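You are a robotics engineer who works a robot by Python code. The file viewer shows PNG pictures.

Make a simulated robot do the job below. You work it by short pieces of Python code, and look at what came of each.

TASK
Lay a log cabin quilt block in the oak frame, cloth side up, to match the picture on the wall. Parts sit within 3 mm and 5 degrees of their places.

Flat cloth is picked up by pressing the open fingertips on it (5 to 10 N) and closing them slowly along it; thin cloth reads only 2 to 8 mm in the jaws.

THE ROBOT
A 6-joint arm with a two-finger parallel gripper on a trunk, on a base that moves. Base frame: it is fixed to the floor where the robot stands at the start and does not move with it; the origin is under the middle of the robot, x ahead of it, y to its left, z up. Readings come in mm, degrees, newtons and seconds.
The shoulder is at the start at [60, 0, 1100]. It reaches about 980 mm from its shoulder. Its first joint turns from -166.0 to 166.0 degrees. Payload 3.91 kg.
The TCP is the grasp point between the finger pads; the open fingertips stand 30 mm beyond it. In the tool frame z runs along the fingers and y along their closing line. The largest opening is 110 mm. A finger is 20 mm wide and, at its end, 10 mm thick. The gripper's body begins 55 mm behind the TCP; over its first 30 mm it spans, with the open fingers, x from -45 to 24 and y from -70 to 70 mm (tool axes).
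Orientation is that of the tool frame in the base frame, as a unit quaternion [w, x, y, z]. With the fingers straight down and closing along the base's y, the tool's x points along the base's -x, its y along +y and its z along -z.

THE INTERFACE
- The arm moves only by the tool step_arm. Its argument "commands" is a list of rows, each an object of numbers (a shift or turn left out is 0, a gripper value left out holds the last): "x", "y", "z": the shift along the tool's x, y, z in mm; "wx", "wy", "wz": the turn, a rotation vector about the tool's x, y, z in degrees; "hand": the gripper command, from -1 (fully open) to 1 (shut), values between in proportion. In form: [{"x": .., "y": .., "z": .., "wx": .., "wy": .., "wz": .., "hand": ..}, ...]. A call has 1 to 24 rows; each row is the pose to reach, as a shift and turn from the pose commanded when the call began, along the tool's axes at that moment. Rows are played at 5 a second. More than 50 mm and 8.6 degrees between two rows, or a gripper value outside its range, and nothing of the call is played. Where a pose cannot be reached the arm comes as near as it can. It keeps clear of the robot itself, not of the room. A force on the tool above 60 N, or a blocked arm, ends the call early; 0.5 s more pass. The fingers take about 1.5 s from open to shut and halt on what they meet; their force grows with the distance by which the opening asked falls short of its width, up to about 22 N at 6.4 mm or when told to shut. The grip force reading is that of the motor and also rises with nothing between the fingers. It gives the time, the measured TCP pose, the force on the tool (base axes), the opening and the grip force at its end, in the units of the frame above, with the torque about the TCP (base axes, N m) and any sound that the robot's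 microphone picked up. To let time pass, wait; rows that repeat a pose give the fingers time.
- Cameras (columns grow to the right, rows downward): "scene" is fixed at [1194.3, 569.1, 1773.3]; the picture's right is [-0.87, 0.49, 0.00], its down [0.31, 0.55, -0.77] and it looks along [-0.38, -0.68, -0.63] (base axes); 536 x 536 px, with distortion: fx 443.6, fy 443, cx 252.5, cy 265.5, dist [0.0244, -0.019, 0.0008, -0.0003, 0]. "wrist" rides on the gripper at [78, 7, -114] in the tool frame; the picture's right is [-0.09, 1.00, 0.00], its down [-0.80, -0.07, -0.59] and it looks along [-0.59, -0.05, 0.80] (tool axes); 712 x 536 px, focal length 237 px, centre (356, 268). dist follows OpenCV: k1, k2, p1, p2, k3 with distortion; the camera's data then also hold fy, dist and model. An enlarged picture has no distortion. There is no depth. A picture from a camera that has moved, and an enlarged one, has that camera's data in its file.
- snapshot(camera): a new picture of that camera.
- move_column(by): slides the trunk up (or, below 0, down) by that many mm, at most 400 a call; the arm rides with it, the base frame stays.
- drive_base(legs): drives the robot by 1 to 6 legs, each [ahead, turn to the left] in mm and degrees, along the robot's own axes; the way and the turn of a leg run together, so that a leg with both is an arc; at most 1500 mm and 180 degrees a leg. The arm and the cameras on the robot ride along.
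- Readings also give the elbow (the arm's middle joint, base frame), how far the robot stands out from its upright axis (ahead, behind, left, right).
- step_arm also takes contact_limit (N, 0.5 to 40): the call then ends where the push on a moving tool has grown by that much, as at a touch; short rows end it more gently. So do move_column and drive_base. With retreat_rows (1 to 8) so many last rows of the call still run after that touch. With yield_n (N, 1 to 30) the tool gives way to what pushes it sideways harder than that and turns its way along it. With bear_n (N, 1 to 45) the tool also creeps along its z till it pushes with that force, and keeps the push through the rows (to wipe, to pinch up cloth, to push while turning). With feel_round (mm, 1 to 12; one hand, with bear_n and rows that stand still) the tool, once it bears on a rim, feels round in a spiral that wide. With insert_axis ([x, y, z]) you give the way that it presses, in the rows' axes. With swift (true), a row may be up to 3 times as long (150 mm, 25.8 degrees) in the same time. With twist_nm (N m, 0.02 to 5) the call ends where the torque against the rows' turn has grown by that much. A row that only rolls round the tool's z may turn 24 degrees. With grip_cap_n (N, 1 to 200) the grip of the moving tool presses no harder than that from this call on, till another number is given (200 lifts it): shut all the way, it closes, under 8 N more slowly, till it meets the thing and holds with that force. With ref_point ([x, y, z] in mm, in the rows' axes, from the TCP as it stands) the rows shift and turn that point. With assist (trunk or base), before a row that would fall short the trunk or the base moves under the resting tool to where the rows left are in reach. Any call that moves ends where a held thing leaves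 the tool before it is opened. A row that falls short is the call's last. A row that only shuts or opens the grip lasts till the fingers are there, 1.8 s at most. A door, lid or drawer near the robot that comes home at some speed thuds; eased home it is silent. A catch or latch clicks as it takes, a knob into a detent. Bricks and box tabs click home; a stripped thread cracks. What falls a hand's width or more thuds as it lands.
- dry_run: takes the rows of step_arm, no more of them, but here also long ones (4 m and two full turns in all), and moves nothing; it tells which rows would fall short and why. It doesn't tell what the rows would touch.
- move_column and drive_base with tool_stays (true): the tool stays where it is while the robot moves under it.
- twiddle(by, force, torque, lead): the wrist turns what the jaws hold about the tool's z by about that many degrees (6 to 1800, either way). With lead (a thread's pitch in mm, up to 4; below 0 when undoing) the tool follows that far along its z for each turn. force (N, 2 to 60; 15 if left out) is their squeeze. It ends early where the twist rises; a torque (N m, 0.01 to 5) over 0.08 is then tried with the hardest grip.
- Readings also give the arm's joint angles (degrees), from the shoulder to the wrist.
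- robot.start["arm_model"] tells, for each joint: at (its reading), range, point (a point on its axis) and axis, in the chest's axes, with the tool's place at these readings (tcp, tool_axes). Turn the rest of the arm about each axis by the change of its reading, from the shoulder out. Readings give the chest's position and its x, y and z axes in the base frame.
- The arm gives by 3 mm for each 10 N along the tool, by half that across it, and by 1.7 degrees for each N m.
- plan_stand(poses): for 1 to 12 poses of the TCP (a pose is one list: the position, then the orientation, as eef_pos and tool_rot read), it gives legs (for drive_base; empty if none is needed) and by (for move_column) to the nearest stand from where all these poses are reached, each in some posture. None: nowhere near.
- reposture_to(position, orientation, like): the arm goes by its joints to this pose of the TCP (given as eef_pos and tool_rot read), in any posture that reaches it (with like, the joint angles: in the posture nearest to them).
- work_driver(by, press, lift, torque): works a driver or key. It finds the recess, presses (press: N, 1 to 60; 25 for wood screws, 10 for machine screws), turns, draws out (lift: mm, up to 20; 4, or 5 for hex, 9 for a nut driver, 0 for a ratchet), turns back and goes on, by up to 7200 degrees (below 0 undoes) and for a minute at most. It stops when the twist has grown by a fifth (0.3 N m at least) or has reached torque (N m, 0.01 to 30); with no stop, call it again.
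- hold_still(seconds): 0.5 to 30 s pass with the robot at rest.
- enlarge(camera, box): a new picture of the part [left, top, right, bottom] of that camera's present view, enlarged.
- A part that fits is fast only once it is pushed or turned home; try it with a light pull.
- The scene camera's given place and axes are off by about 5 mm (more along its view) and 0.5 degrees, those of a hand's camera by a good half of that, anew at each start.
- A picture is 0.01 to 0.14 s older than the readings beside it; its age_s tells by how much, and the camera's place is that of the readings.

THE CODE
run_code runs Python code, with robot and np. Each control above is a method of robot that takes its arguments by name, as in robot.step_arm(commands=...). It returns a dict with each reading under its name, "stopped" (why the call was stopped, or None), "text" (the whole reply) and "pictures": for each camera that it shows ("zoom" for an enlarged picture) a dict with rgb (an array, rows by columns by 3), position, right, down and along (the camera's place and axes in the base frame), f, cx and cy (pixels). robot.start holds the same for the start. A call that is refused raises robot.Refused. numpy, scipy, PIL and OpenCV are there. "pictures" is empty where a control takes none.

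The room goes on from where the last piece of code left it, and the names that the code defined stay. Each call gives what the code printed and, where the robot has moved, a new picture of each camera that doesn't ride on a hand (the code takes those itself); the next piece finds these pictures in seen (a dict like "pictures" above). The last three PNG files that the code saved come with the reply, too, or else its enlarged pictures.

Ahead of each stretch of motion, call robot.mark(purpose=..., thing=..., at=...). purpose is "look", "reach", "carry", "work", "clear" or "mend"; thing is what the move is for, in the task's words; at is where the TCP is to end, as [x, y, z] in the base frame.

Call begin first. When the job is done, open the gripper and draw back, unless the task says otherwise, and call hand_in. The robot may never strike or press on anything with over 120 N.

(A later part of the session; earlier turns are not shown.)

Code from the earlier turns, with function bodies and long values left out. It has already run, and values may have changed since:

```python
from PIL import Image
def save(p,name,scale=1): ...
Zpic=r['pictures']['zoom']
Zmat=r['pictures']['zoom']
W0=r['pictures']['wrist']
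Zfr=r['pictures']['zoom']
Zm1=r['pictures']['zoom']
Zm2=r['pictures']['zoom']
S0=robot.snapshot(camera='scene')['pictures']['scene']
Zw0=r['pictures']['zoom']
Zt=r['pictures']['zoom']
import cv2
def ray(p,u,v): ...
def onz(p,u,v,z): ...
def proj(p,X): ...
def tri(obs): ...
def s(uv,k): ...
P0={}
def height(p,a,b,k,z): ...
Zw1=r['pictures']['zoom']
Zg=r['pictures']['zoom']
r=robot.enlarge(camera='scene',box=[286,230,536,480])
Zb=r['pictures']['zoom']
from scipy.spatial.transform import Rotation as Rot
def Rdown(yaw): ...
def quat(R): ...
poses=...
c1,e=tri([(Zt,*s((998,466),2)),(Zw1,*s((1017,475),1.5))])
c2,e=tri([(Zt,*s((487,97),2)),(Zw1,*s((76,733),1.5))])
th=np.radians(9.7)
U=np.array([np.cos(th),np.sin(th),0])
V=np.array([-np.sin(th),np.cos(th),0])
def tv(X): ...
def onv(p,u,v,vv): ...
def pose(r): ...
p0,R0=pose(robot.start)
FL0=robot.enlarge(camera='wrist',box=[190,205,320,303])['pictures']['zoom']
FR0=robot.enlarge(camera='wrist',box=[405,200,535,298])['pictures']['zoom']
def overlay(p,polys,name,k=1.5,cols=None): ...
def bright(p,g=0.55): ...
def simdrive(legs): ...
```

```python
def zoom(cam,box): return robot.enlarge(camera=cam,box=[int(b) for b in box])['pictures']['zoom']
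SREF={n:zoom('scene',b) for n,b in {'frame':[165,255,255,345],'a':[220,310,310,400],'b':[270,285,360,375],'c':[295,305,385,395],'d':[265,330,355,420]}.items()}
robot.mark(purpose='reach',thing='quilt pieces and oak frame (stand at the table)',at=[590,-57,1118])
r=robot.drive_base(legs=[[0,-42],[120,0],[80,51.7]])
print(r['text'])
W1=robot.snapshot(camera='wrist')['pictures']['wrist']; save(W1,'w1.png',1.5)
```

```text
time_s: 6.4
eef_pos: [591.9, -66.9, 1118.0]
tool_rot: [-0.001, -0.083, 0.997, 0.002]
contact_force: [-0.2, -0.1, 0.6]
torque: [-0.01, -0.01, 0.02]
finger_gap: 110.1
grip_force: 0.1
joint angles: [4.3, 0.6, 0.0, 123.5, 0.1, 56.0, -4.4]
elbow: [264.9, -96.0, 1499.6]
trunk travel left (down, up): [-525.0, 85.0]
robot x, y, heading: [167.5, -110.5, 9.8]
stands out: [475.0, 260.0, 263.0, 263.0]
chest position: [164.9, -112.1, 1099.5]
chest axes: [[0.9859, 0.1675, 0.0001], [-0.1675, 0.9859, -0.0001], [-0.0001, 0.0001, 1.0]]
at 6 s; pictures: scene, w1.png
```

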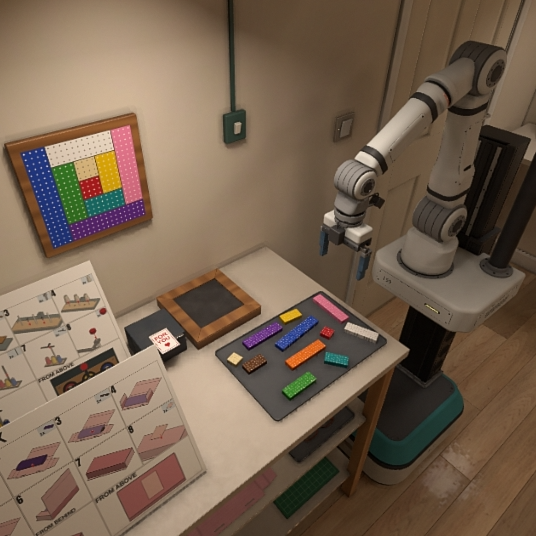

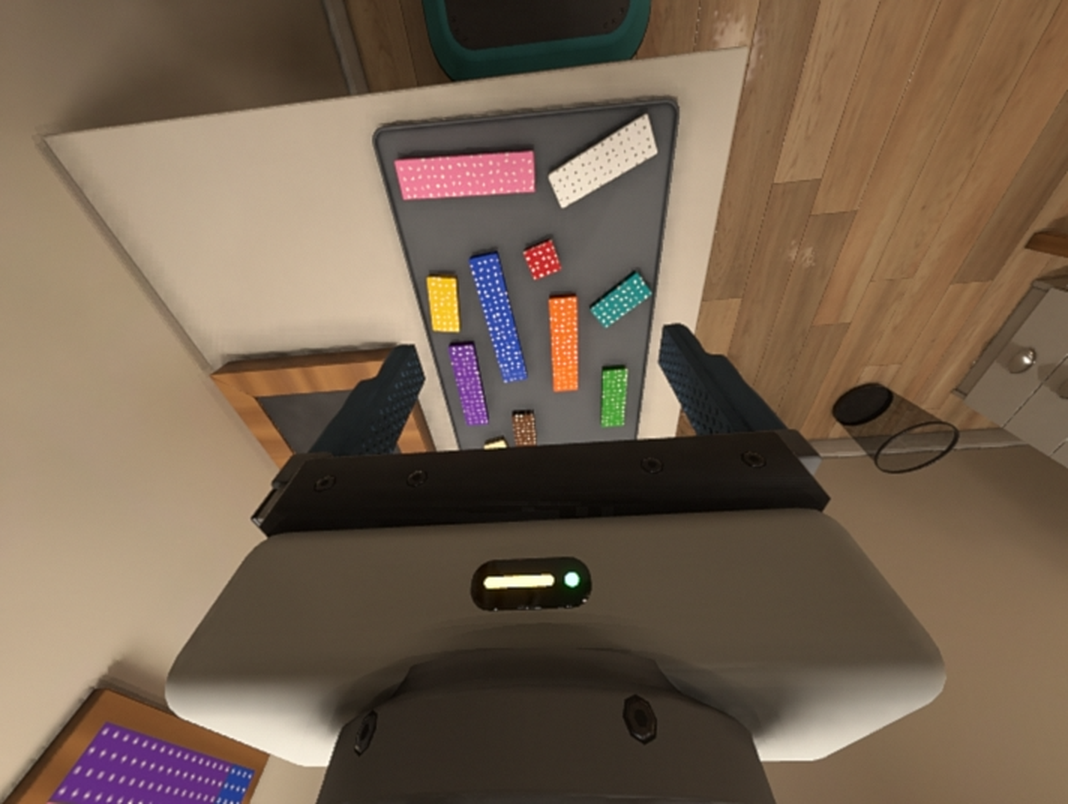

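```python
from scipy.ndimage import map_coordinates, gaussian_filter1d
from scipy.optimize import least_squares
np.set_printoptions(precision=2,suppress=True,linewidth=160)
NL={'red':1,'cream':1,'yellow':2,'teal':2,'green':3,'white':3,'pink':4,'purple':4,'blue':5,'brown':2,'orange':4}
M={}   # model parameters
PRI={} # priors (mean, sigma)
def addp(k,v,sig): M[k]=np.array(v,float); PRI[k]=(np.array(v,float),np.array(sig,float)*np.ones(len(v)))
addp('cw',[0]*6,[3,3,3,.35,.35,.35]); addp('cs',[0]*6,[5,5,8,.5,.5,.5])
addp('dim',[30,1.0,12],[.3,1,1])  # unit, deficit, thickness
addp('zt',[861],[10])
for k in NL:
    X=P0[k]; d=(X[1]-X[0]+X[2]-X[3]); addp('m_'+k,[*X.mean(0)[:2],np.degrees(np.arctan2(d[1],d[0]))],[20,20,10])
addp('fr',[853.2,-309.5,9.7,876,151,220,3.5],[20,20,5,10,5,5,3]) # x,y,yaw,ztop,inner,outer,recess
def Rz(a): c,s_=np.cos(np.radians(a)),np.sin(np.radians(a)); return np.array([[c,-s_,0],[s_,c,0],[0,0,1.]])
def rv(a): return Rot.from_rotvec(np.radians(a)).as_matrix()
VIEWS={}
def camof(vn,m=None):
    m=m or M; v=VIEWS[vn]; C=v['C']; o=v['o']; c=m['cw'] if v['cam']=='wrist' else m['cs']
    if v['cam']=='wrist':
        Rt=v['R']; o=o+Rt@c[:3]; C=Rt@rv(c[3:])@Rt.T@C
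        n=m['v_'+vn]; Q=rv(n[3:]); o=v['p']+n[:3]+Q@(o-v['p']); C=Q@C
    else:
        o=o+C@c[:3]; C=C@rv(c[3:])
    return o,C
def toolof(vn,m=None):
    m=m or M; v=VIEWS[vn]; n=m['v_'+vn]; return v['p']+n[:3],rv(n[3:])@v['R']
def corr(vn,t):
    o,C=camof(vn); q=dict(t); q.update(position=o,right=C[:,0],down=C[:,1],along=C[:,2]); return q
def orth(C): u,_,vt=np.linalg.svd(C); return u@vt
def addview(vn,cam,pic,r=None):
    v={'cam':cam,'o':np.array(pic['position'],float),'C':orth(np.c_[pic['right'],pic['down'],pic['along']]),'tiles':{},'objs':[],'full':pic}
    if cam=='wrist':
        v['p'],v['R']=pose(r); v['gap']=r['finger_gap']; addp('v_'+vn,[0]*6,[.3,.3,.3,.1,.1,.1])
    VIEWS[vn]=v; return v
def boxof(on,vn,m=None):
    # returns centre of top face, rotation, half length, half width, thickness
    m=m or M; kind,k=on.split('_')[:2]; un,g,T=m['dim']; hl=(NL[k]*un-g)/2; hw=(un-g)/2; a=m[on]
    if kind=='m': return np.array([a[0],a[1],m['zt'][0]]),Rz(a[2]),hl,hw,T
    if kind=='p': return np.array([a[0],a[1],m['fr'][3]-m['fr'][6]+T]),Rz(a[2]),hl,hw,T
    if kind=='h':  # held: x,y,z of top centre in the tool frame, yaw, pitch
        p,R=toolof(vn,m); return p+R@a[:3],R@rv([0,a[4],0])@Rz(a[3])@np.diag([1.,-1,-1]),hl,hw,T
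SG=np.array([[1,1],[-1,1],[-1,-1],[1,-1.]]); NRM=np.array([[0,1,0],[-1,0,0],[0,-1,0],[1,0,0.]])
def edges(on,vn,m=None):
    m=m or M
    if on=='fr':
        x,y,a,z,I,O,h=m['fr']; R=Rz(a); c=np.array([x,y,z]); E={}
        for nm,sz,dz in (('i',I,0),('o',O,0),('f',I,-h)):
            Q=c+np.c_[SG*sz/2,np.full(4,dz)]@R.T
            for i in range(4): E[nm+str(i)]=(Q[i],Q[(i+1)%4],R@NRM[i])
        return E
    c,R,hl,hw,T=boxof(on,vn,m); E={}
    for nm,dz in (('t',0),('b',-T)):
        Q=c+np.c_[SG*[hl,hw],np.full(4,dz)]@R.T
        for i in range(4): E[nm+str(i)]=(Q[i],Q[(i+1)%4],R@NRM[i])
    return E
def hitbox(o,X,c,R,lo,hi):
    a=(o-c)@R; b=(X-c)@R; d=b-a; d[np.abs(d)<1e-9]=1e-9
    t1=(np.array(lo)-a)/d; t2=(np.array(hi)-a)/d
    tn=np.minimum(t1,t2).max(1); tf=np.maximum(t1,t2).min(1)
    return (tn<tf)&(tn<0.999)&(tf>0)
def occluded(vn,on,X):
    v=VIEWS[vn]; o,C=camof(vn); oc=np.zeros(len(X),bool)
    if v['cam']=='wrist':
        p,R=toolof(vn); g=v['gap']/2
        oc|=hitbox(o,X,p,R,[-45,-72,-100],[25,72,-54])
        for sg in (1,-1):
            oc|=hitbox(o,X,p,R,[-11,min(sg*(g-1),sg*(g+11)),-60],[11,max(sg*(g-1),sg*(g+11)),31])
            oc|=hitbox(o,X,p,R,[-12,min(sg*(g-1),sg*(g+17)),-60],[12,max(sg*(g-1),sg*(g+17)),8])
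    for o2 in v['objs']:
        if o2==on or o2=='fr': continue
        c,R,hl,hw,T=boxof(o2,vn); oc|=hitbox(o,X,c,R,[-hl-.3,-hw-.3,-T],[hl+.3,hw+.3,0.3 if o2[0]=='h' or on[0]!='p' else -0.6])
    if 'fr' in v['objs'] and on!='fr':
        x,y,a,z,I,O,h=M['fr']
        for i in range(4): oc|=hitbox(o,X,np.array([x,y,z]),Rz(a+90*i),[I/2-.3,-O/2,-30],[O/2,O/2,0.3])
    return oc
def extract(vn,on,win=1.5,seg=12.):
    v=VIEWS[vn]; o,C=camof(vn); out=[]; E=edges(on,vn)
    tiles=v['tiles'].get(on,[])
    for en,(A,B,n) in E.items():
        face=(o-(A+B)/2)@n/np.linalg.norm(o-(A+B)/2)
        if en[0]=='b' and face<0.12: continue
        if en[0]=='f' and face>-0.2: continue
        if en[0]=='t' and 0<face<0.12: continue
        if en[0]=='i' and -0.2<face<0: continue
        if en[0]=='o' and face>0: continue
        L=np.linalg.norm(B-A); ns=max(2,int(round((L-4)/seg))); tt=np.linspace(2/L,1-2/L,ns+1)
        for j in range(ns):
            X=A+np.linspace(tt[j],tt[j+1],25)[:,None]*(B-A)
            if occluded(vn,on,X).any(): continue
            for t in tiles:
                q=corr(vn,t); uv=proj(q,X); H,Wd=t['rgb'].shape[:2]
                dd=uv[-1]-uv[0]; dd/=np.linalg.norm(dd); nn=np.array([-dd[1],dd[0]])
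                sc=q['f']/((X[12]-o)@C[:,2]); w=max(win*sc,2.)
                other={'t':'b','b':'t','i':'f','f':'i'}.get(en[0])
                if other and ((en[0] in 'tb' and face>0) or (en[0] in 'if' and face<0)):
                    sep=abs((proj(q,X[12]+E[other+en[1]][0]-A)[0]-uv[12])@nn); w=min(w,max(.5*sep,1.))
                off=np.arange(-w-3,w+3.01,.25); G=uv[:,None,:]+off[None,:,None]*nn
                if G.min()<1 or G[...,0].max()>Wd-2 or G[...,1].max()>H-2: continue
                im=t.setdefault('_f',t['rgb'].astype(np.float32))
                pr=np.stack([np.median(map_coordinates(im[...,ch],[G[...,1],G[...,0]],order=1),0) for ch in range(3)],1)
                g=np.linalg.norm(gaussian_filter1d(pr,3.5,axis=0,order=1),axis=1)*4
                ii=np.where(np.abs(off)<=w)[0]; i=ii[np.argmax(g[ii])]
                if i in (ii[0],ii[-1]) or g[i]<3: break
                de=.5*(g[i-1]-g[i+1])/(g[i-1]-2*g[i]+g[i+1]); u=uv[12]+(off[i]+de*.25)*nn
                out.append((en,(u[0]-t['cx'])/t['f'],(u[1]-t['cy'])/t['f'],max(.12,.5/sc),(X[12]-o)@C[:,2],face)); break
    return out
OBS={}
addp('rad',[0.3],[.5])
def resid_one(vn,on,m):
    ob=OBS[(vn,on)]
    if not ob: return np.zeros(0)
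    o,C=camof(vn,m); E=edges(on,vn,m)
    A=np.array([E[e[0]][0] for e in ob]); B=np.array([E[e[0]][1] for e in ob]); N=np.array([E[e[0]][2] for e in ob]); a=np.array([e[1:] for e in ob])
    d=np.c_[a[:,:2],np.ones(len(a))]@C.T; n=np.cross(B-A,d); n/=np.linalg.norm(n,axis=1)[:,None]
    r=((o-A)*n).sum(1)
    if on!='fr':  # rounded edges: silhouette lies inside the sharp corner
        up=np.array([1. if e[0][0]=='t' else -1. for e in ob]); sil=np.array([e[0][0]=='b' or e[5]<0 for e in ob])
        nh=(n*N).sum(1); nz=n[:,2]*up; sg=np.sign(nh+nz)
        r=r+sil*sg*m['rad'][0]*(np.abs(nh)+np.abs(nz)-1)
    return r/a[:,2]
def solve(keys,pairs=None,show=True):
    pairs=pairs or list(OBS); sz=[len(M[k]) for k in keys]; ix=np.cumsum([0]+sz)
    def un(x):
        m=dict(M)
        for i,k in enumerate(keys): m[k]=x[ix[i]:ix[i+1]]
        return m
    def f(x):
        m=un(x); r=np.concatenate([resid_one(vn,on,m) for vn,on in pairs]); r=np.sign(r)*np.sqrt(2.25*np.log1p(r*r/2.25))
        return np.concatenate([r]+[(m[k]-PRI[k][0])/PRI[k][1] for k in keys])
    from scipy.sparse import lil_matrix
    nr=[len(OBS[p]) for p in pairs]; S=lil_matrix((sum(nr)+ix[-1],ix[-1])); r0=0
    for (vn,on),n in zip(pairs,nr):
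        for i,k in enumerate(keys):
            if k in (on,'v_'+vn,'cw','cs','dim','zt','fr','rad'): S[r0:r0+n,ix[i]:ix[i+1]]=1
        r0+=n
    for j in range(ix[-1]): S[r0+j,j]=1
    from scipy.optimize._numdiff import approx_derivative, group_columns
    gr=group_columns(S); x=np.concatenate([M[k] for k in keys]); lam=1e-3; r=f(x)
    for it in range(25):
        J=approx_derivative(f,x,method='2-point',abs_step=1e-4,f0=r,sparsity=(S,gr)).toarray(); H=J.T@J
        for _ in range(8):
            dx=-np.linalg.solve(H+lam*np.eye(len(x)),J.T@r); r2=f(x+dx)
            if r2@r2<=r@r: break
            lam=lam*10+.1
        else: break
        gain=r@r-r2@r2; x=x+dx; r=r2; lam/=10
        if gain<.02: break
    M.update({k:v.copy() for k,v in un(x).items()}); sd=np.sqrt(np.diag(np.linalg.inv(H)))
    global SD; SD={k:sd[ix[i]:ix[i+1]] for i,k in enumerate(keys)}
    if show: print('n',sum(nr),'rms',np.sqrt(np.mean(r[:sum(nr)]**2)).round(2))
def grab(vn,objs,maxpx=119):
    # enlarged tiles of the standing view for each object
    v=VIEWS[vn]; v['objs']=list(objs); q=corr(vn,v['full']); o,C=camof(vn); Wd,H=(712,536) if v['cam']=='wrist' else (536,536); asp=H/Wd
    if v['cam']=='scene': maxpx=90
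    cache=v.setdefault('cache',[])
    for on in objs:
        X=np.concatenate([A+np.linspace(0,1,14)[:,None]*(B-A) for en,(A,B,n) in edges(on,vn).items() if en[0]!='o'])
        X=X[((X-o)@C[:,2]>30)&~occluded(vn,on,X)]; 
        if len(X)==0: continue
        uv=proj(q,X); uv=uv[(uv[:,0]>4)&(uv[:,0]<Wd-4)&(uv[:,1]>4)&(uv[:,1]<H-4)]
        if len(uv)<4: continue
        lo=uv.min(0)-8; hi=uv.max(0)+8; w=max(maxpx,hi[0]-lo[0],(hi[1]-lo[1])/asp); w=min(w,Wd)
        w=min(w,max(maxpx,180)); h=w*asp; ts=[]
        nx=int(np.ceil(max(hi[0]-lo[0]-w,0)/(w*.7)))+1; ny=int(np.ceil(max(hi[1]-lo[1]-h,0)/(h*.7)))+1
        for cx in (np.linspace(lo[0]+w/2,hi[0]-w/2,nx) if nx>1 else [(lo[0]+hi[0])/2]):
            for cy in (np.linspace(lo[1]+h/2,hi[1]-h/2,ny) if ny>1 else [(lo[1]+hi[1])/2]):
                l=np.clip(cx-w/2,0,Wd-w); t_=np.clip(cy-h/2,0,H-h)
                if ((uv[:,0]>l)&(uv[:,0]<l+w)&(uv[:,1]>t_)&(uv[:,1]<t_+h)).any(): ts.append(zoom(v['cam'],[l,t_,l+w,t_+h]))
        v['tiles'][on]=ts
def ext(vns,win,objs=None):
    for vn in vns:
        for on in (objs or VIEWS[vn]['objs']):
            if on in VIEWS[vn]['objs']: OBS[(vn,on)]=extract(vn,on,win)
def draw(vn,t,name,k=1.5,g=0.8):
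    q=corr(vn,t); im=cv2.resize(bright(t,g)['rgb'],None,fx=k,fy=k,interpolation=cv2.INTER_CUBIC); o,C=camof(vn)
    for on in VIEWS[vn]['objs']:
        for en,(A,B,n) in edges(on,vn).items():
            face=(o-(A+B)/2)@n
            if (en[0]=='b' and face<0) or (en[0]=='f' and face>0): continue
            X=A+np.linspace(0,1,max(8,int(np.linalg.norm(B-A)/1.5)))[:,None]*(B-A); X=X[~occluded(vn,on,X)&((X-o)@C[:,2]>20)]
            if len(X):
                for u in (proj(q,X)+.5)*k-.5:
                    if 0<=u[0]<im.shape[1] and 0<=u[1]<im.shape[0]: cv2.circle(im,tuple(int(z) for z in np.round(u*16)),14,(0,255,255),-1,cv2.LINE_AA,4)
    Image.fromarray(im).save(name)
MAT=['m_'+k for k in NL]
v=addview('s0','scene',S0); v['objs']=MAT+['fr']
for on in MAT: v['tiles'][on]=[SREF[n] for n in 'abcd']+[Zm1,Zm2,Zmat]
v['tiles']['fr']=[SREF['frame'],Zfr]
v=addview('w0','wrist',W0,robot.start); v['objs']=['m_white','m_pink','m_red','m_teal','m_yellow','m_blue','m_orange']
for on in v['objs']: v['tiles'][on]=[Zw0]
R1=r; addview('w1','wrist',W1,r); grab('w1',MAT+['fr'])
import time; t0=time.time()
for win in (4,2.5,1.5):
    ext(['s0','w0','w1'],win); solve(list(M))
print(time.time()-t0)
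for k in M: print(k,M[k],SD[k])
draw('w1',zoom('wrist',[250,60,470,310]),'d1.png'); draw('s0',SREF['a'],'d2.png',2); draw('s0',SREF['frame'],'d3.png',2)
```

```text
n 677 rms 0.82
n 741 rms 0.72
n 733 rms 0.54
26.412303924560547
cw [ 1.77  1.52  0.54  0.13 -0.24 -0.01] [2.42 2.43 2.5  0.08 0.08 0.18]
cs [ 1.45  2.31 -1.09  0.26 -0.02 -0.24] [2.58 2.43 3.32 0.04 0.14 0.11]
dim [29.94  0.77 12.42] [0.1  0.06 0.14]
zt [866.11] [2.81]
m_red [609.52 -57.18 116.5 ] [2.33 2.36 0.38]
m_cream [ 874.31  -96.59 -155.37] [2.51 2.48 0.77]
m_yellow [ 664.   -158.14 -178.71] [2.51 2.55 0.21]
m_teal [644.54  29.44 136.03] [2.2  2.2  0.21]
m_green [ 772.36   49.81 -170.13] [2.21 2.18 0.19]
m_white [525.83 -14.09 122.51] [2.3  2.33 0.19]
m_pink [ 544.08 -130.37   97.63] [2.48 2.54 0.18]
m_purple [ 769.74 -133.44 -171.11] [2.5  2.5  0.18]
m_blue [ 681.76  -96.63 -164.5 ] [2.4  2.42 0.18]
m_brown [ 836.21  -60.45 -170.77] [2.42 2.39 0.28]
m_orange [ 704.16  -22.73 -170.99] [2.28 2.28 0.18]
fr [ 852.91 -306.55    9.9   882.5   150.62  219.24    3.12] [2.9  2.92 0.18 2.79 0.5  0.73 0.1 ]
rad [0.03] [0.15]
v_w0 [ 0.1   0.15  0.08  0.02 -0.04  0.02] [0.29 0.28 0.27 0.08 0.08 0.07]
v_w1 [-0.09 -0.15 -0.09 -0.01  0.01 -0.01] [0.29 0.28 0.27 0.07 0.08 0.07]
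at 6 s; pictures: d1.png, d2.png, d3.png
```

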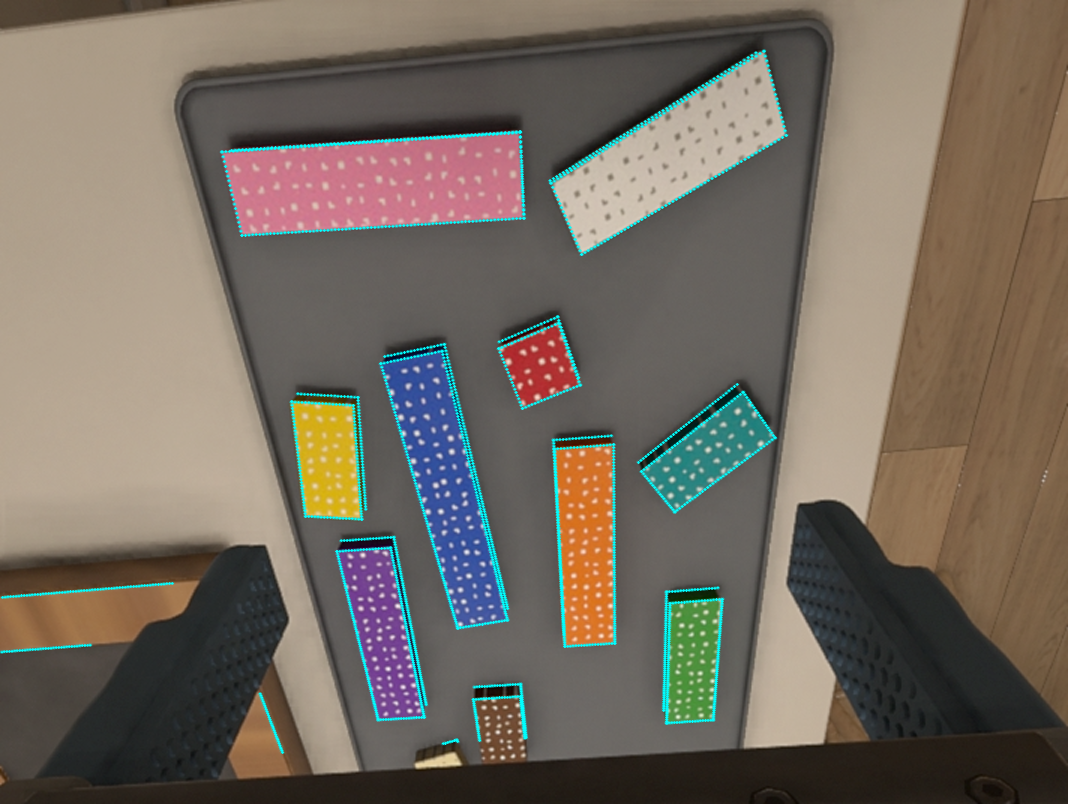

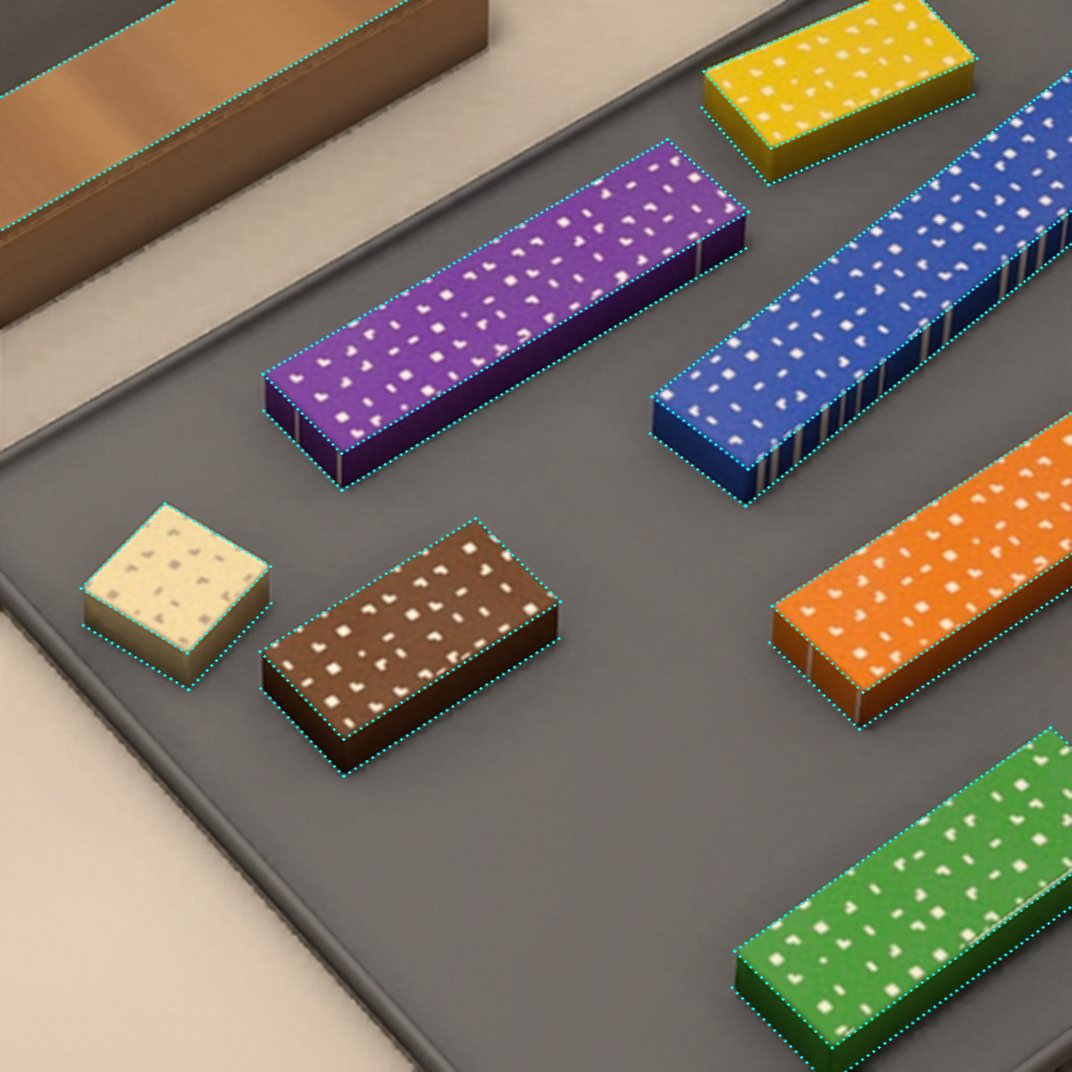

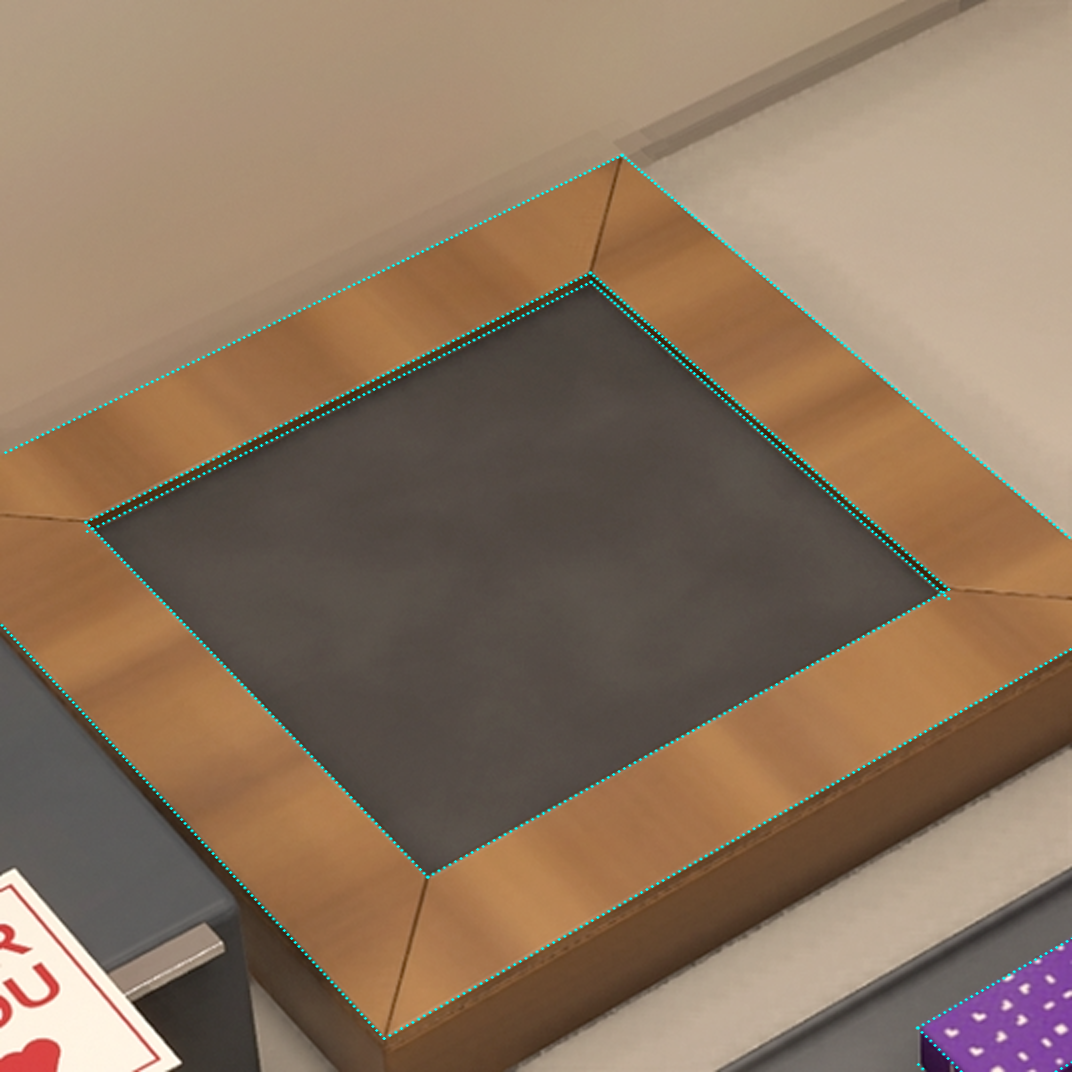

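```python
LAST=R1
def hand(gap): return float(np.clip(1-gap/55,-1,1))
def yawof(R): return np.degrees(np.arctan2(-R[0,1],R[1,1]))
def rows_for(poses,base=None):
    p,R=base or pose(LAST); rows=[]
    for P,Q,g in poses:
        d=R.T@(np.array(P)-p); w=np.degrees(Rot.from_matrix(R.T@Q).as_rotvec())
        row=dict(x=d[0],y=d[1],z=d[2],wx=w[0],wy=w[1],wz=w[2])
        if g is not None: row['hand']=hand(g)
        rows.append({k:float(v) for k,v in row.items()})
    return rows
def arc(p1,Rg,up0=0,up1=0,gap=None,hold=0.0,n=None,gapat=0.15):
    # flowing path: leaves upward, arrives downward; turning and opening on the way
    p,R=pose(LAST); p1=np.array(p1,float); c=[p,p+[0,0,up0],p1+[0,0,up1],p1]
    w=Rot.from_matrix(R.T@Rg).as_rotvec(); t=np.linspace(0,1,400)[:,None]
    B=(1-t)**3*c[0]+3*t*(1-t)**2*c[1]+3*t*t*(1-t)*c[2]+t**3*c[3]
    tt=np.clip((t[:,0]-hold)/(1-hold),0,1); a=tt*tt*(3-2*tt)
    if hold>0: B[:,:2]=p[:2]+a[:,None]*(p1-p)[:2]
    ds=np.maximum(np.linalg.norm(np.diff(B,axis=0),axis=1)/46,np.diff(a)*np.degrees(np.linalg.norm(w))/8.2)
    ds=ds*(1+1.0*np.exp(-t[1:,0]/.08)+1.5*np.exp(-(1-t[1:,0])/.08)); S=np.r_[0,np.cumsum(ds)]
    n=n or max(4,int(np.ceil(S[-1]))+1); out=[]
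    for k in range(1,n+1):
        i=min(399,int(np.searchsorted(S,S[-1]*k/n-1e-9)))
        out.append((B[i],R@Rot.from_rotvec(w*a[i]).as_matrix(),gap if t[i,0]>=gapat else None))
    return out
def go(poses,**kw):
    global LAST
    r=robot.step_arm(commands=rows_for(poses),**kw); LAST=r; p,R=pose(r)
    e=np.degrees(Rot.from_matrix(R@poses[-1][1].T).as_rotvec())
    print('t',r['time_s'],'pos',p,'err',p-poses[-1][0],'rot err',e,'gap',r['finger_gap'],'grip',r['grip_force'],'F',r['contact_force'],'T',r['torque'],'stop',r['stopped'],'chest',r['chest position'],[l for l in r['text'].split('\n') if 'sound' in l.lower() or 'short' in l.lower()])
    return r
def look(vn,objs):
    pic=robot.snapshot(camera='wrist')['pictures']['wrist']; addview(vn,'wrist',pic,LAST); grab(vn,objs); return pic
def fingerclear(k,yaw,gap,others):
    c=M['m_'+k][:2]; R=Rz(yaw)[:2,:2]; res={}
    F=np.array([[x,sg*y] for sg in (1,-1) for x in np.linspace(-10,10,9) for y in np.linspace(gap/2,gap/2+10,5)])@R.T+c
    for o in others:
        if o==k: continue
        cc,Q,hl,hw,T=boxof('m_'+o,None); q=np.abs((F-cc[:2])@Q[:2,:2])-[hl,hw]; res[o]=np.linalg.norm(np.maximum(q,0),axis=1).min()
    o=min(res,key=res.get); return o,round(res[o],1)
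for k in NL:
    ys=[(M['m_'+k][2]+d+90)%180-90 for d in ((0,90) if NL[k]==1 else (0,))]
    print(k,[(round(y,1),fingerclear(k,y,44,NL)) for y in ys])
def framept(c,r_):  # picture column (0 = left) and row (0 = top, wall side)
    x,y,a=M['fr'][:3]; return np.array([x,y,0])+Rz(a)@np.array([(2-c)*30,(r_-2)*30,0.])
CELL={'blue':(0,2),'purple':(2.5,4),'pink':(4,1.5),'white':(2,0),'green':(1,2),'teal':(2.5,3),'yellow':(3,1.5),'cream':(2,1),'red':(2,2)}
for k,yw in (('blue',-80),('white',10),('purple',10)):
    P=framept(*CELL[k]); P[2]=912
    print(k,robot.dry_run(commands=rows_for([(P,Rdown(yw),None)]))['text'])
print(robot.dry_run(commands=rows_for([([544,-130,888],Rdown(-82),None)]))['text'])
b=M['m_blue']; tgt=[b[0],b[1],M['zt'][0]+30+22]
robot.mark(purpose='reach',thing='blue strip',at=[float(b[0]),float(b[1]),float(M['zt'][0]+23.5)])
go(arc(tgt,Rdown(b[2]+180),up0=-40,up1=60,gap=44,gapat=0))
pic=look('a_blue',MAT+['fr']); save(pic,'w.png',1.5)
```

```text
red [(np.float64(-63.5), ('orange', np.float64(6.9))), (np.float64(26.5), ('blue', np.float64(9.4)))]
cream [(np.float64(24.6), ('brown', np.float64(0.0))), (np.float64(-65.4), ('purple', np.float64(17.2)))]
yellow [(np.float64(1.3), ('blue', np.float64(6.5)))]
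teal [(np.float64(-44.0), ('orange', np.float64(21.8)))]
green [(np.float64(9.9), ('orange', np.float64(17.2)))]
white [(np.float64(-57.5), ('pink', np.float64(37.9)))]
pink [(np.float64(-82.4), ('blue', np.float64(34.1)))]
purple [(np.float64(8.9), ('blue', np.float64(11.5)))]
blue [(np.float64(15.5), ('purple', np.float64(9.4)))]
brown [(np.float64(9.2), ('cream', np.float64(3.9)))]
orange [(np.float64(9.0), ('blue', np.float64(17.7)))]
blue every row is in reach
white every row is in reach
purple every row is in reach
every row is in reach
t 8.1 pos [681.8 -96.8 918.6] err [ 0.04 -0.17  0.49] rot err [-0.14  0.21 -0.1 ] gap 43.9 grip 0.0 F [0.1, -0.3, -0.3] T [-0.04, -0.05, 0.01] stop None chest [165.2, -112.1, 1099.5] []
at 8 s; pictures: scene, w.png
```

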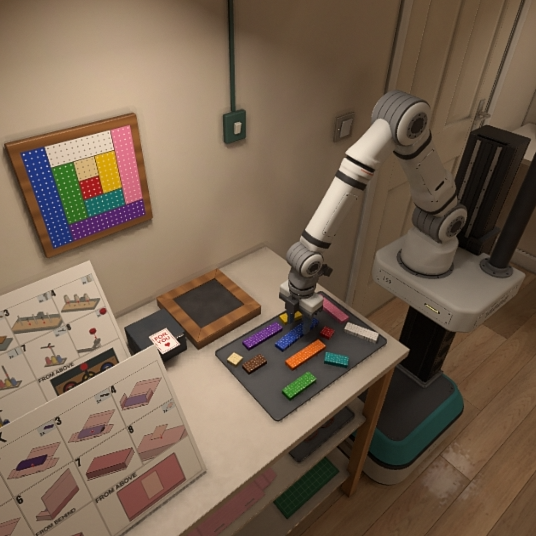

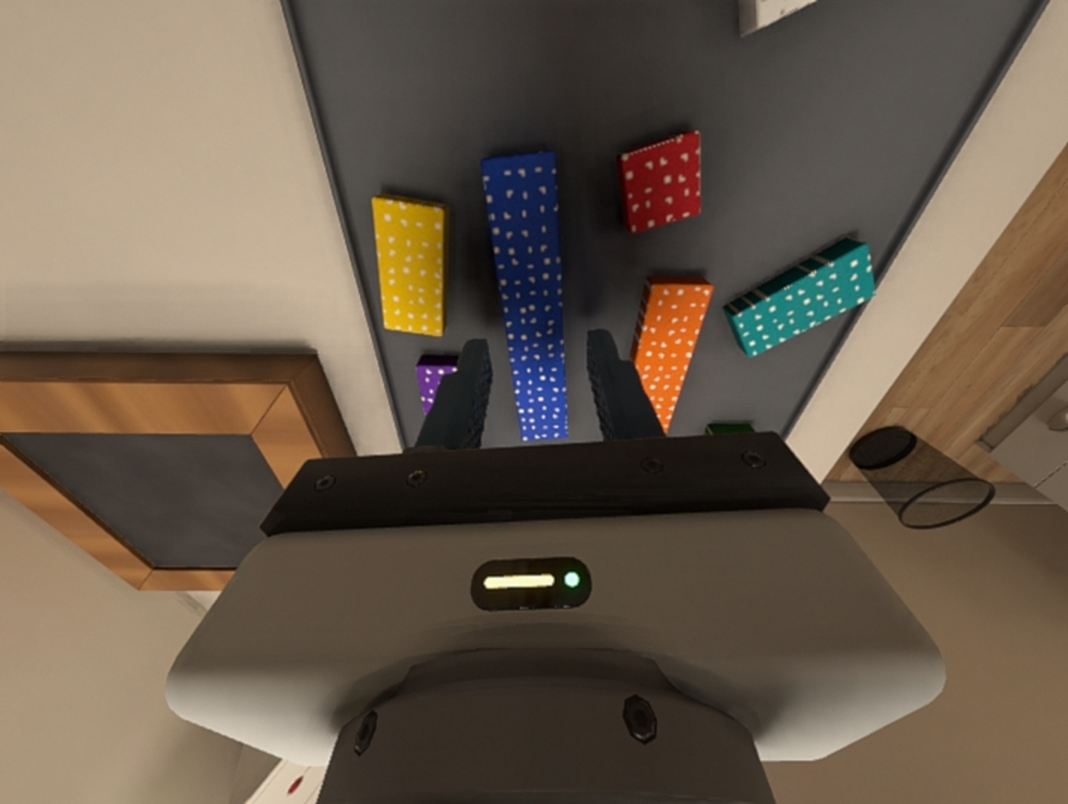

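```python
_edges0=edges
addp('fg',[9.5,0.0],[1.,.15])  # pad half width, inner face offset
def edges(on,vn,m=None):
    m=m or M
    if on!='fg': return _edges0(on,vn,m)
    p,R=toolof(vn,m); g=VIEWS[vn]['gap']/2+m['fg'][1]; hw=m['fg'][0]; E={}
    for sg,nm in ((1,'0'),(-1,'1')):
        T=lambda *a:p+R@np.array(a)
        E['g'+nm]=(T(hw,sg*g,30),T(-hw,sg*g,30),R@[0,-sg,0])
        E['h'+nm]=(T(-hw,sg*g,30),T(-hw,sg*g,0),R@[0,-sg,0])
        E['k'+nm]=(T(hw,sg*(g-1.2),30),T(hw,sg*(g+4.7),30),R@[1,0,0])
    return E
_occ0=occluded
def occluded(vn,on,X):
    if on=='fg': return np.zeros(len(X),bool)
    v=VIEWS[vn]; ob=v['objs']; v['objs']=[o for o in ob if o!='fg']
    try: return _occ0(vn,on,X)
    finally: v['objs']=ob
_res0=resid_one
def resid_one(vn,on,m):
    if on=='fg': m=dict(m); m['rad']=np.array([0.])
    return _res0(vn,on,m)
FG1=zoom('wrist',[298,205,417,294])
VIEWS['a_blue']['objs'].append('fg'); VIEWS['a_blue']['tiles']['fg']=[FG1]
VIEWS['w0']['objs'].append('fg'); VIEWS['w0']['tiles']['fg']=[FL0,FR0]
for win in (3,2,1.2):
    ext(['a_blue'],win); ext(['w0'],win,['fg']); solve(list(M))
for k in M: print(k,M[k],SD[k])
print([(e[0]) for e in OBS[('w0','fg')]],resid_one('w0','fg',M)); print([(e[0]) for e in OBS[('a_blue','fg')]],resid_one('a_blue','fg',M))
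draw('a_blue',FG1,'d1.png',g=.6); draw('a_blue',zoom('wrist',[230,70,520,290]),'d2.png'); draw('w0',FR0,'d3.png',g=.6)
```

```text
n 870 rms 0.75
n 884 rms 0.68
n 884 rms 0.67
cw [ 2.45 -0.5  -1.25  0.17 -0.19 -0.  ] [0.27 0.21 0.5  0.06 0.06 0.09]
cs [ 0.06  0.61 -3.38  0.27 -0.02 -0.26] [1.49 0.97 1.51 0.04 0.07 0.06]
dim [30.03  0.7  12.52] [0.04 0.05 0.12]
zt [866.46] [0.64]
m_red [609.29 -59.32 116.49] [0.33 0.21 0.28]
m_cream [ 874.86  -98.75 -155.36] [0.58 0.47 0.75]
m_yellow [ 663.89 -160.56 -178.71] [0.38 0.25 0.12]
m_teal [644.41  27.58 136.02] [0.39 0.26 0.14]
m_green [ 772.58   48.06 -170.12] [0.5  0.36 0.12]
m_white [525.32 -16.07 122.52] [0.32 0.26 0.11]
m_pink [ 543.64 -132.74   97.63] [0.31 0.25 0.1 ]
m_purple [ 769.99 -135.75 -171.1 ] [0.47 0.33 0.1 ]
m_blue [ 681.74  -98.86 -164.5 ] [0.38 0.24 0.09]
m_brown [ 836.64  -62.51 -170.77] [0.53 0.41 0.23]
m_orange [ 704.2   -24.71 -171.  ] [0.4  0.26 0.1 ]
fr [ 853.44 -309.31    9.9   882.88  151.05  219.99    3.2 ] [0.64 0.53 0.09 0.64 0.21 0.31 0.06]
rad [0.12] [0.14]
v_w0 [-0.    0.18  0.06  0.07 -0.04  0.04] [0.26 0.27 0.26 0.07 0.07 0.06]
v_w1 [-0.09 -0.09 -0.3   0.03 -0.01  0.01] [0.21 0.2  0.22 0.06 0.06 0.06]
v_a_blue [ 0.1  -0.08  0.23 -0.06  0.02 -0.02] [0.24 0.24 0.25 0.06 0.07 0.06]
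fg [9.76 0.42] [0.12 0.09]
['g0', 'g0', 'h0', 'h0', 'k0', 'k0', 'g1', 'g1', 'h1', 'h1', 'k1', 'k1'] [ 5.2  -0.77 -9.22  8.7   4.25  4.57  7.04  7.01  0.62  0.57 -6.73 -6.74]
['g0', 'g0', 'h0', 'h0', 'k0', 'k0', 'g1', 'g1', 'h1', 'h1', 'k1', 'k1'] [ 2.09 -0.07  1.29  0.01 -0.98 -1.   -0.68 -0.84 -1.26 -2.07  0.08  0.07]
at 8 s; pictures: d1.png, d2.png, d3.png
```

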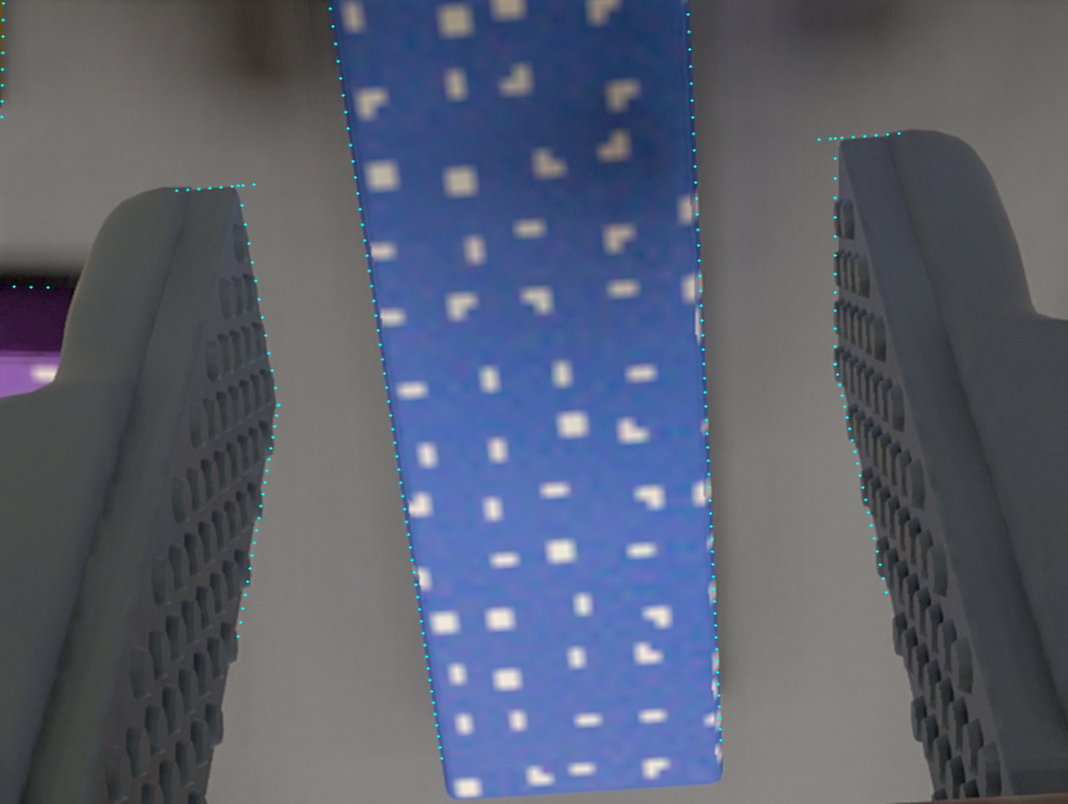

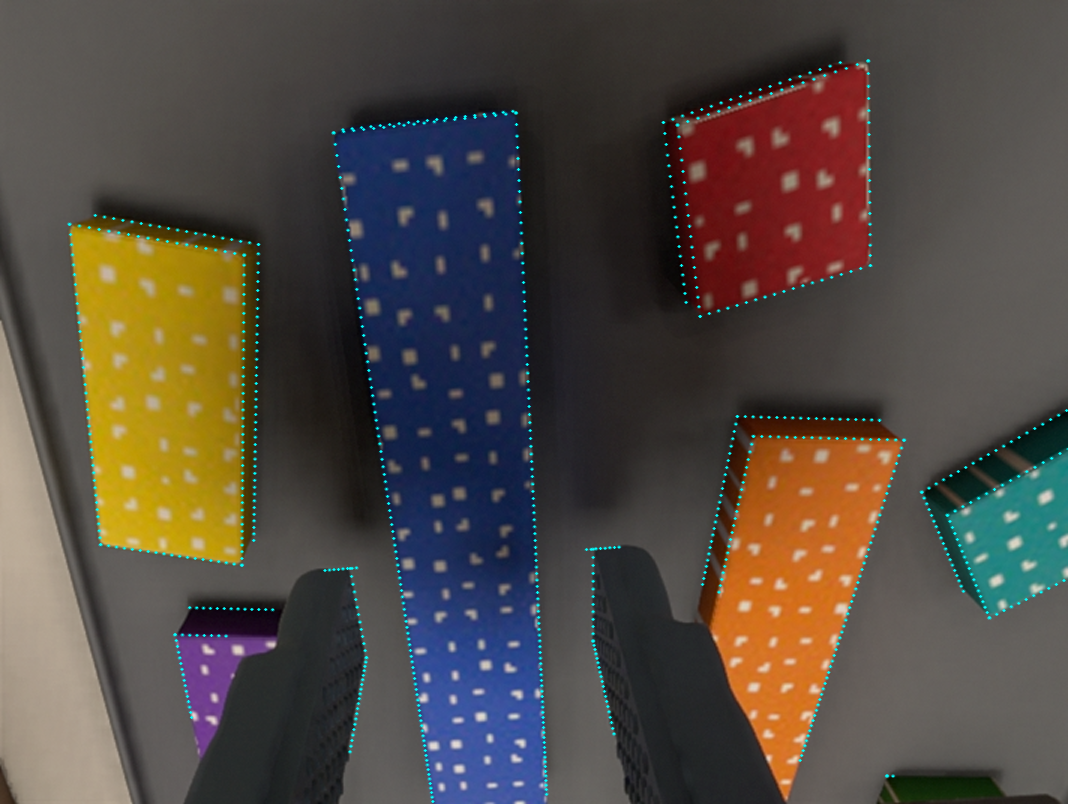

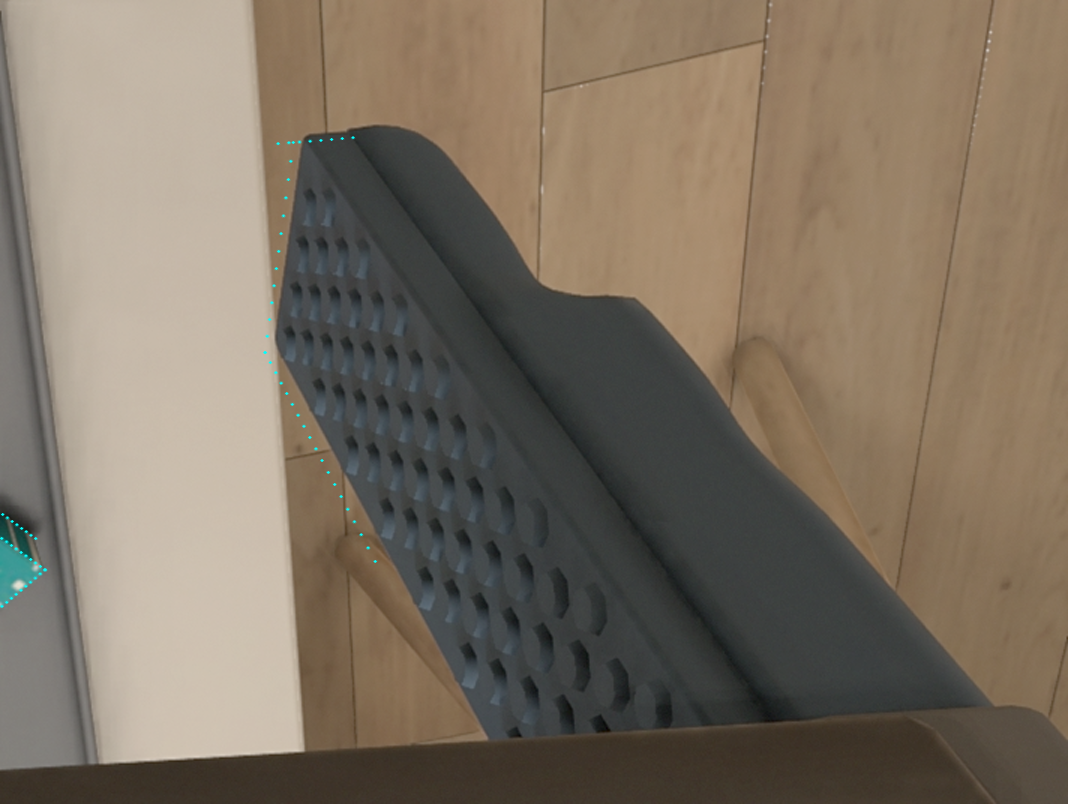

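```python
np.set_printoptions(precision=4)
for vn in ('w0','w1','a_blue'):
    v=VIEWS[vn]; print(vn,v['R'].T@(v['o']-v['p']),np.degrees(Rot.from_matrix(v['R'].T@v['C']).as_rotvec()),v['gap'])
print(LAST['tool_rot'],LAST['eef_pos'])
for t in (FL0,FR0,FG1): print({k:t[k] for k in ('position','along','f','cx','cy')},t['rgb'].shape)
np.set_printoptions(precision=2)
```

```text
w0 [  78.3    7.  -113.7] [-27.5827 -30.2344  91.4715] 110.1
w1 [  77.7169    6.1769 -115.4465] [-27.4962 -30.2413  91.3281] 110.1
a_blue [  77.5365    5.9161 -114.3816] [-27.6073 -30.0641  91.4773] 43.9
[-0.002, -0.134, 0.991, -0.001] [681.8, -96.8, 918.6]
{'position': array([ 350.4,  -20.6, 1232.2]), 'along': array([ 0.5927, -0.0534, -0.8036]), 'f': 1296.3, 'cx': 908.4, 'cy': 344.6} (536, 712, 3)
{'position': array([ 350.4,  -20.6, 1232.2]), 'along': array([ 0.5927, -0.0534, -0.8036]), 'f': 1296.3, 'cx': -267.5, 'cy': 371.9} (536, 712, 3)
{'position': array([ 605.9, -111.4, 1033.3]), 'along': array([ 0.5809,  0.1057, -0.8071]), 'f': 1418.1, 'cx': 347.0, 'cy': 378.7} (536, 712, 3)
at 8 s; pictures: none, as the robot has not moved
```

```python
np.set_printoptions(precision=4)
for i in range(3):
    r=robot.snapshot(camera='wrist'); pic=r['pictures']['wrist']; print({k:r.get(k) for k in ('time_s','eef_pos','tool_rot','joint angles','finger_gap')},pic['position'],pic['along'],pic['right'])
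print(r['text']); print(LAST['text'])
np.set_printoptions(precision=2)
```

```text
{'time_s': None, 'eef_pos': None, 'tool_rot': None, 'joint angles': None, 'finger_gap': None} [ 605.9 -111.4 1033.3] [ 0.5809  0.1057 -0.8071] [-0.1805  0.9836 -0.0011]
{'time_s': None, 'eef_pos': None, 'tool_rot': None, 'joint angles': None, 'finger_gap': None} [ 605.9 -111.4 1033.3] [ 0.5809  0.1057 -0.8071] [-0.1805  0.9836 -0.0011]
{'time_s': None, 'eef_pos': None, 'tool_rot': None, 'joint angles': None, 'finger_gap': None} [ 605.9 -111.4 1033.3] [ 0.5809  0.1057 -0.8071] [-0.1805  0.9836 -0.0011]
taken
time_s: 8.1
eef_pos: [681.8, -96.8, 918.6]
tool_rot: [-0.002, -0.134, 0.991, -0.001]
contact_force: [0.1, -0.3, -0.3]
torque: [-0.04, -0.05, 0.01]
finger_gap: 43.9
grip_force: 0.0
joint angles: [9.0, 31.0, 0.0, 118.6, -0.2, 30.7, -14.5]
elbow: [463.9, -99.5, 1421.0]
joints allow a turn about the tool's z of: [180.0, -150.0]
trunk travel left (down, up): [-525.0, 85.0]
robot x, y, heading: [167.5, -110.5, 9.9]
stands out: [565.0, 260.0, 263.0, 263.0]
chest position: [165.2, -112.1, 1099.5]
chest axes: [[0.9858, 0.1678, -0.0002], [-0.1678, 0.9858, 0.0], [0.0002, 0.0, 1.0]]
at 8 s; pictures: none, as the robot has not moved
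```

```python
ws=[VIEWS[n] for n in ('w0','w1','a_blue')]
MT=np.mean([v['R'].T@(v['o']-v['p']) for v in ws],0); MR=orth(np.mean([v['R'].T@v['C'] for v in ws],0))
def retie(v):
    v['pr'],v['Rr']=v['p'],v['R']; v['R']=v['C']@MR.T; v['p']=v['o']-v['R']@MT
for v in ws: retie(v)
_add0=addview
def addview(vn,cam,pic,r=None):
    v=_add0(vn,cam,pic,r)
    if cam=='wrist': retie(v); addp('v_'+vn,[0]*6,[.4,.4,.4,.1,.1,.1])
    return v
for n in ('w0','w1','a_blue'): addp('v_'+n,[0]*6,[.4,.4,.4,.1,.1,.1])
for win in (1.5,1.0):
    ext(['a_blue'],win); ext(['w0'],win,['fg']); solve(list(M))
for k in M: print(k,M[k],SD[k])
print([(e[0]) for e in OBS[('w0','fg')]],resid_one('w0','fg',M)); print([(e[0]) for e in OBS[('a_blue','fg')]],resid_one('a_blue','fg',M))
print(toolof('a_blue')[0],VIEWS['a_blue']['pr'])
```

```text
n 884 rms 0.63
n 884 rms 0.62
cw [ 1.98 -0.73 -0.67  0.18 -0.19 -0.06] [0.22 0.2  0.33 0.06 0.07 0.06]
cs [ 0.38  1.17 -2.95  0.27 -0.06 -0.29] [1.28 0.94 1.83 0.04 0.06 0.05]
dim [30.02  0.7  12.52] [0.05 0.05 0.12]
zt [865.98] [0.62]
m_red [609.77 -59.43 116.54] [0.34 0.26 0.28]
m_cream [ 875.29  -98.63 -155.31] [0.69 0.45 0.75]
m_yellow [ 664.44 -160.6  -178.66] [0.42 0.3  0.11]
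m_teal [644.79  27.47 136.07] [0.39 0.31 0.13]
m_green [ 772.9    48.05 -170.07] [0.55 0.4  0.11]
m_white [525.78 -16.28 122.57] [0.3  0.29 0.1 ]
m_pink [ 544.2  -132.88   97.68] [0.32 0.29 0.09]
m_purple [ 770.48 -135.71 -171.05] [0.54 0.35 0.09]
m_blue [ 682.23  -98.91 -164.45] [0.42 0.28 0.08]
m_brown [ 837.04  -62.43 -170.73] [0.63 0.4  0.23]
m_orange [ 704.61  -24.76 -170.95] [0.45 0.3  0.09]
fr [ 854.05 -309.14    9.95  882.4   151.    219.92    3.2 ] [0.72 0.56 0.08 0.61 0.25 0.38 0.06]
rad [0.12] [0.14]
v_w0 [ 0.04  0.2   0.06  0.07 -0.04  0.02] [0.34 0.32 0.33 0.07 0.07 0.05]
v_w1 [-0.12 -0.12 -0.35  0.05 -0.01 -0.  ] [0.26 0.26 0.28 0.06 0.06 0.06]
v_a_blue [ 0.09 -0.06  0.28 -0.05  0.02 -0.03] [0.31 0.28 0.33 0.06 0.07 0.06]
fg [9.6  0.37] [0.08 0.08]
['g0', 'g0', 'h0', 'h0', 'k0', 'k0', 'g1', 'g1', 'h1', 'h1', 'k1', 'k1'] [ 0.12 -7.32  0.03  0.16 -0.18 -0.16  0.39  0.31  0.56  0.63 -0.14 -0.27]
['g0', 'g0', 'h0', 'h0', 'k0', 'k0', 'g1', 'g1', 'h1', 'h1', 'k1', 'k1'] [ 1.8  -0.19  1.22 -0.26 -0.07 -0.07 -0.7  -0.82 -0.9  -0.93 -0.04 -0.04]
[682.18 -97.03 918.68] [681.8 -96.8 918.6]
at 8 s; pictures: none, as the robot has not moved
```

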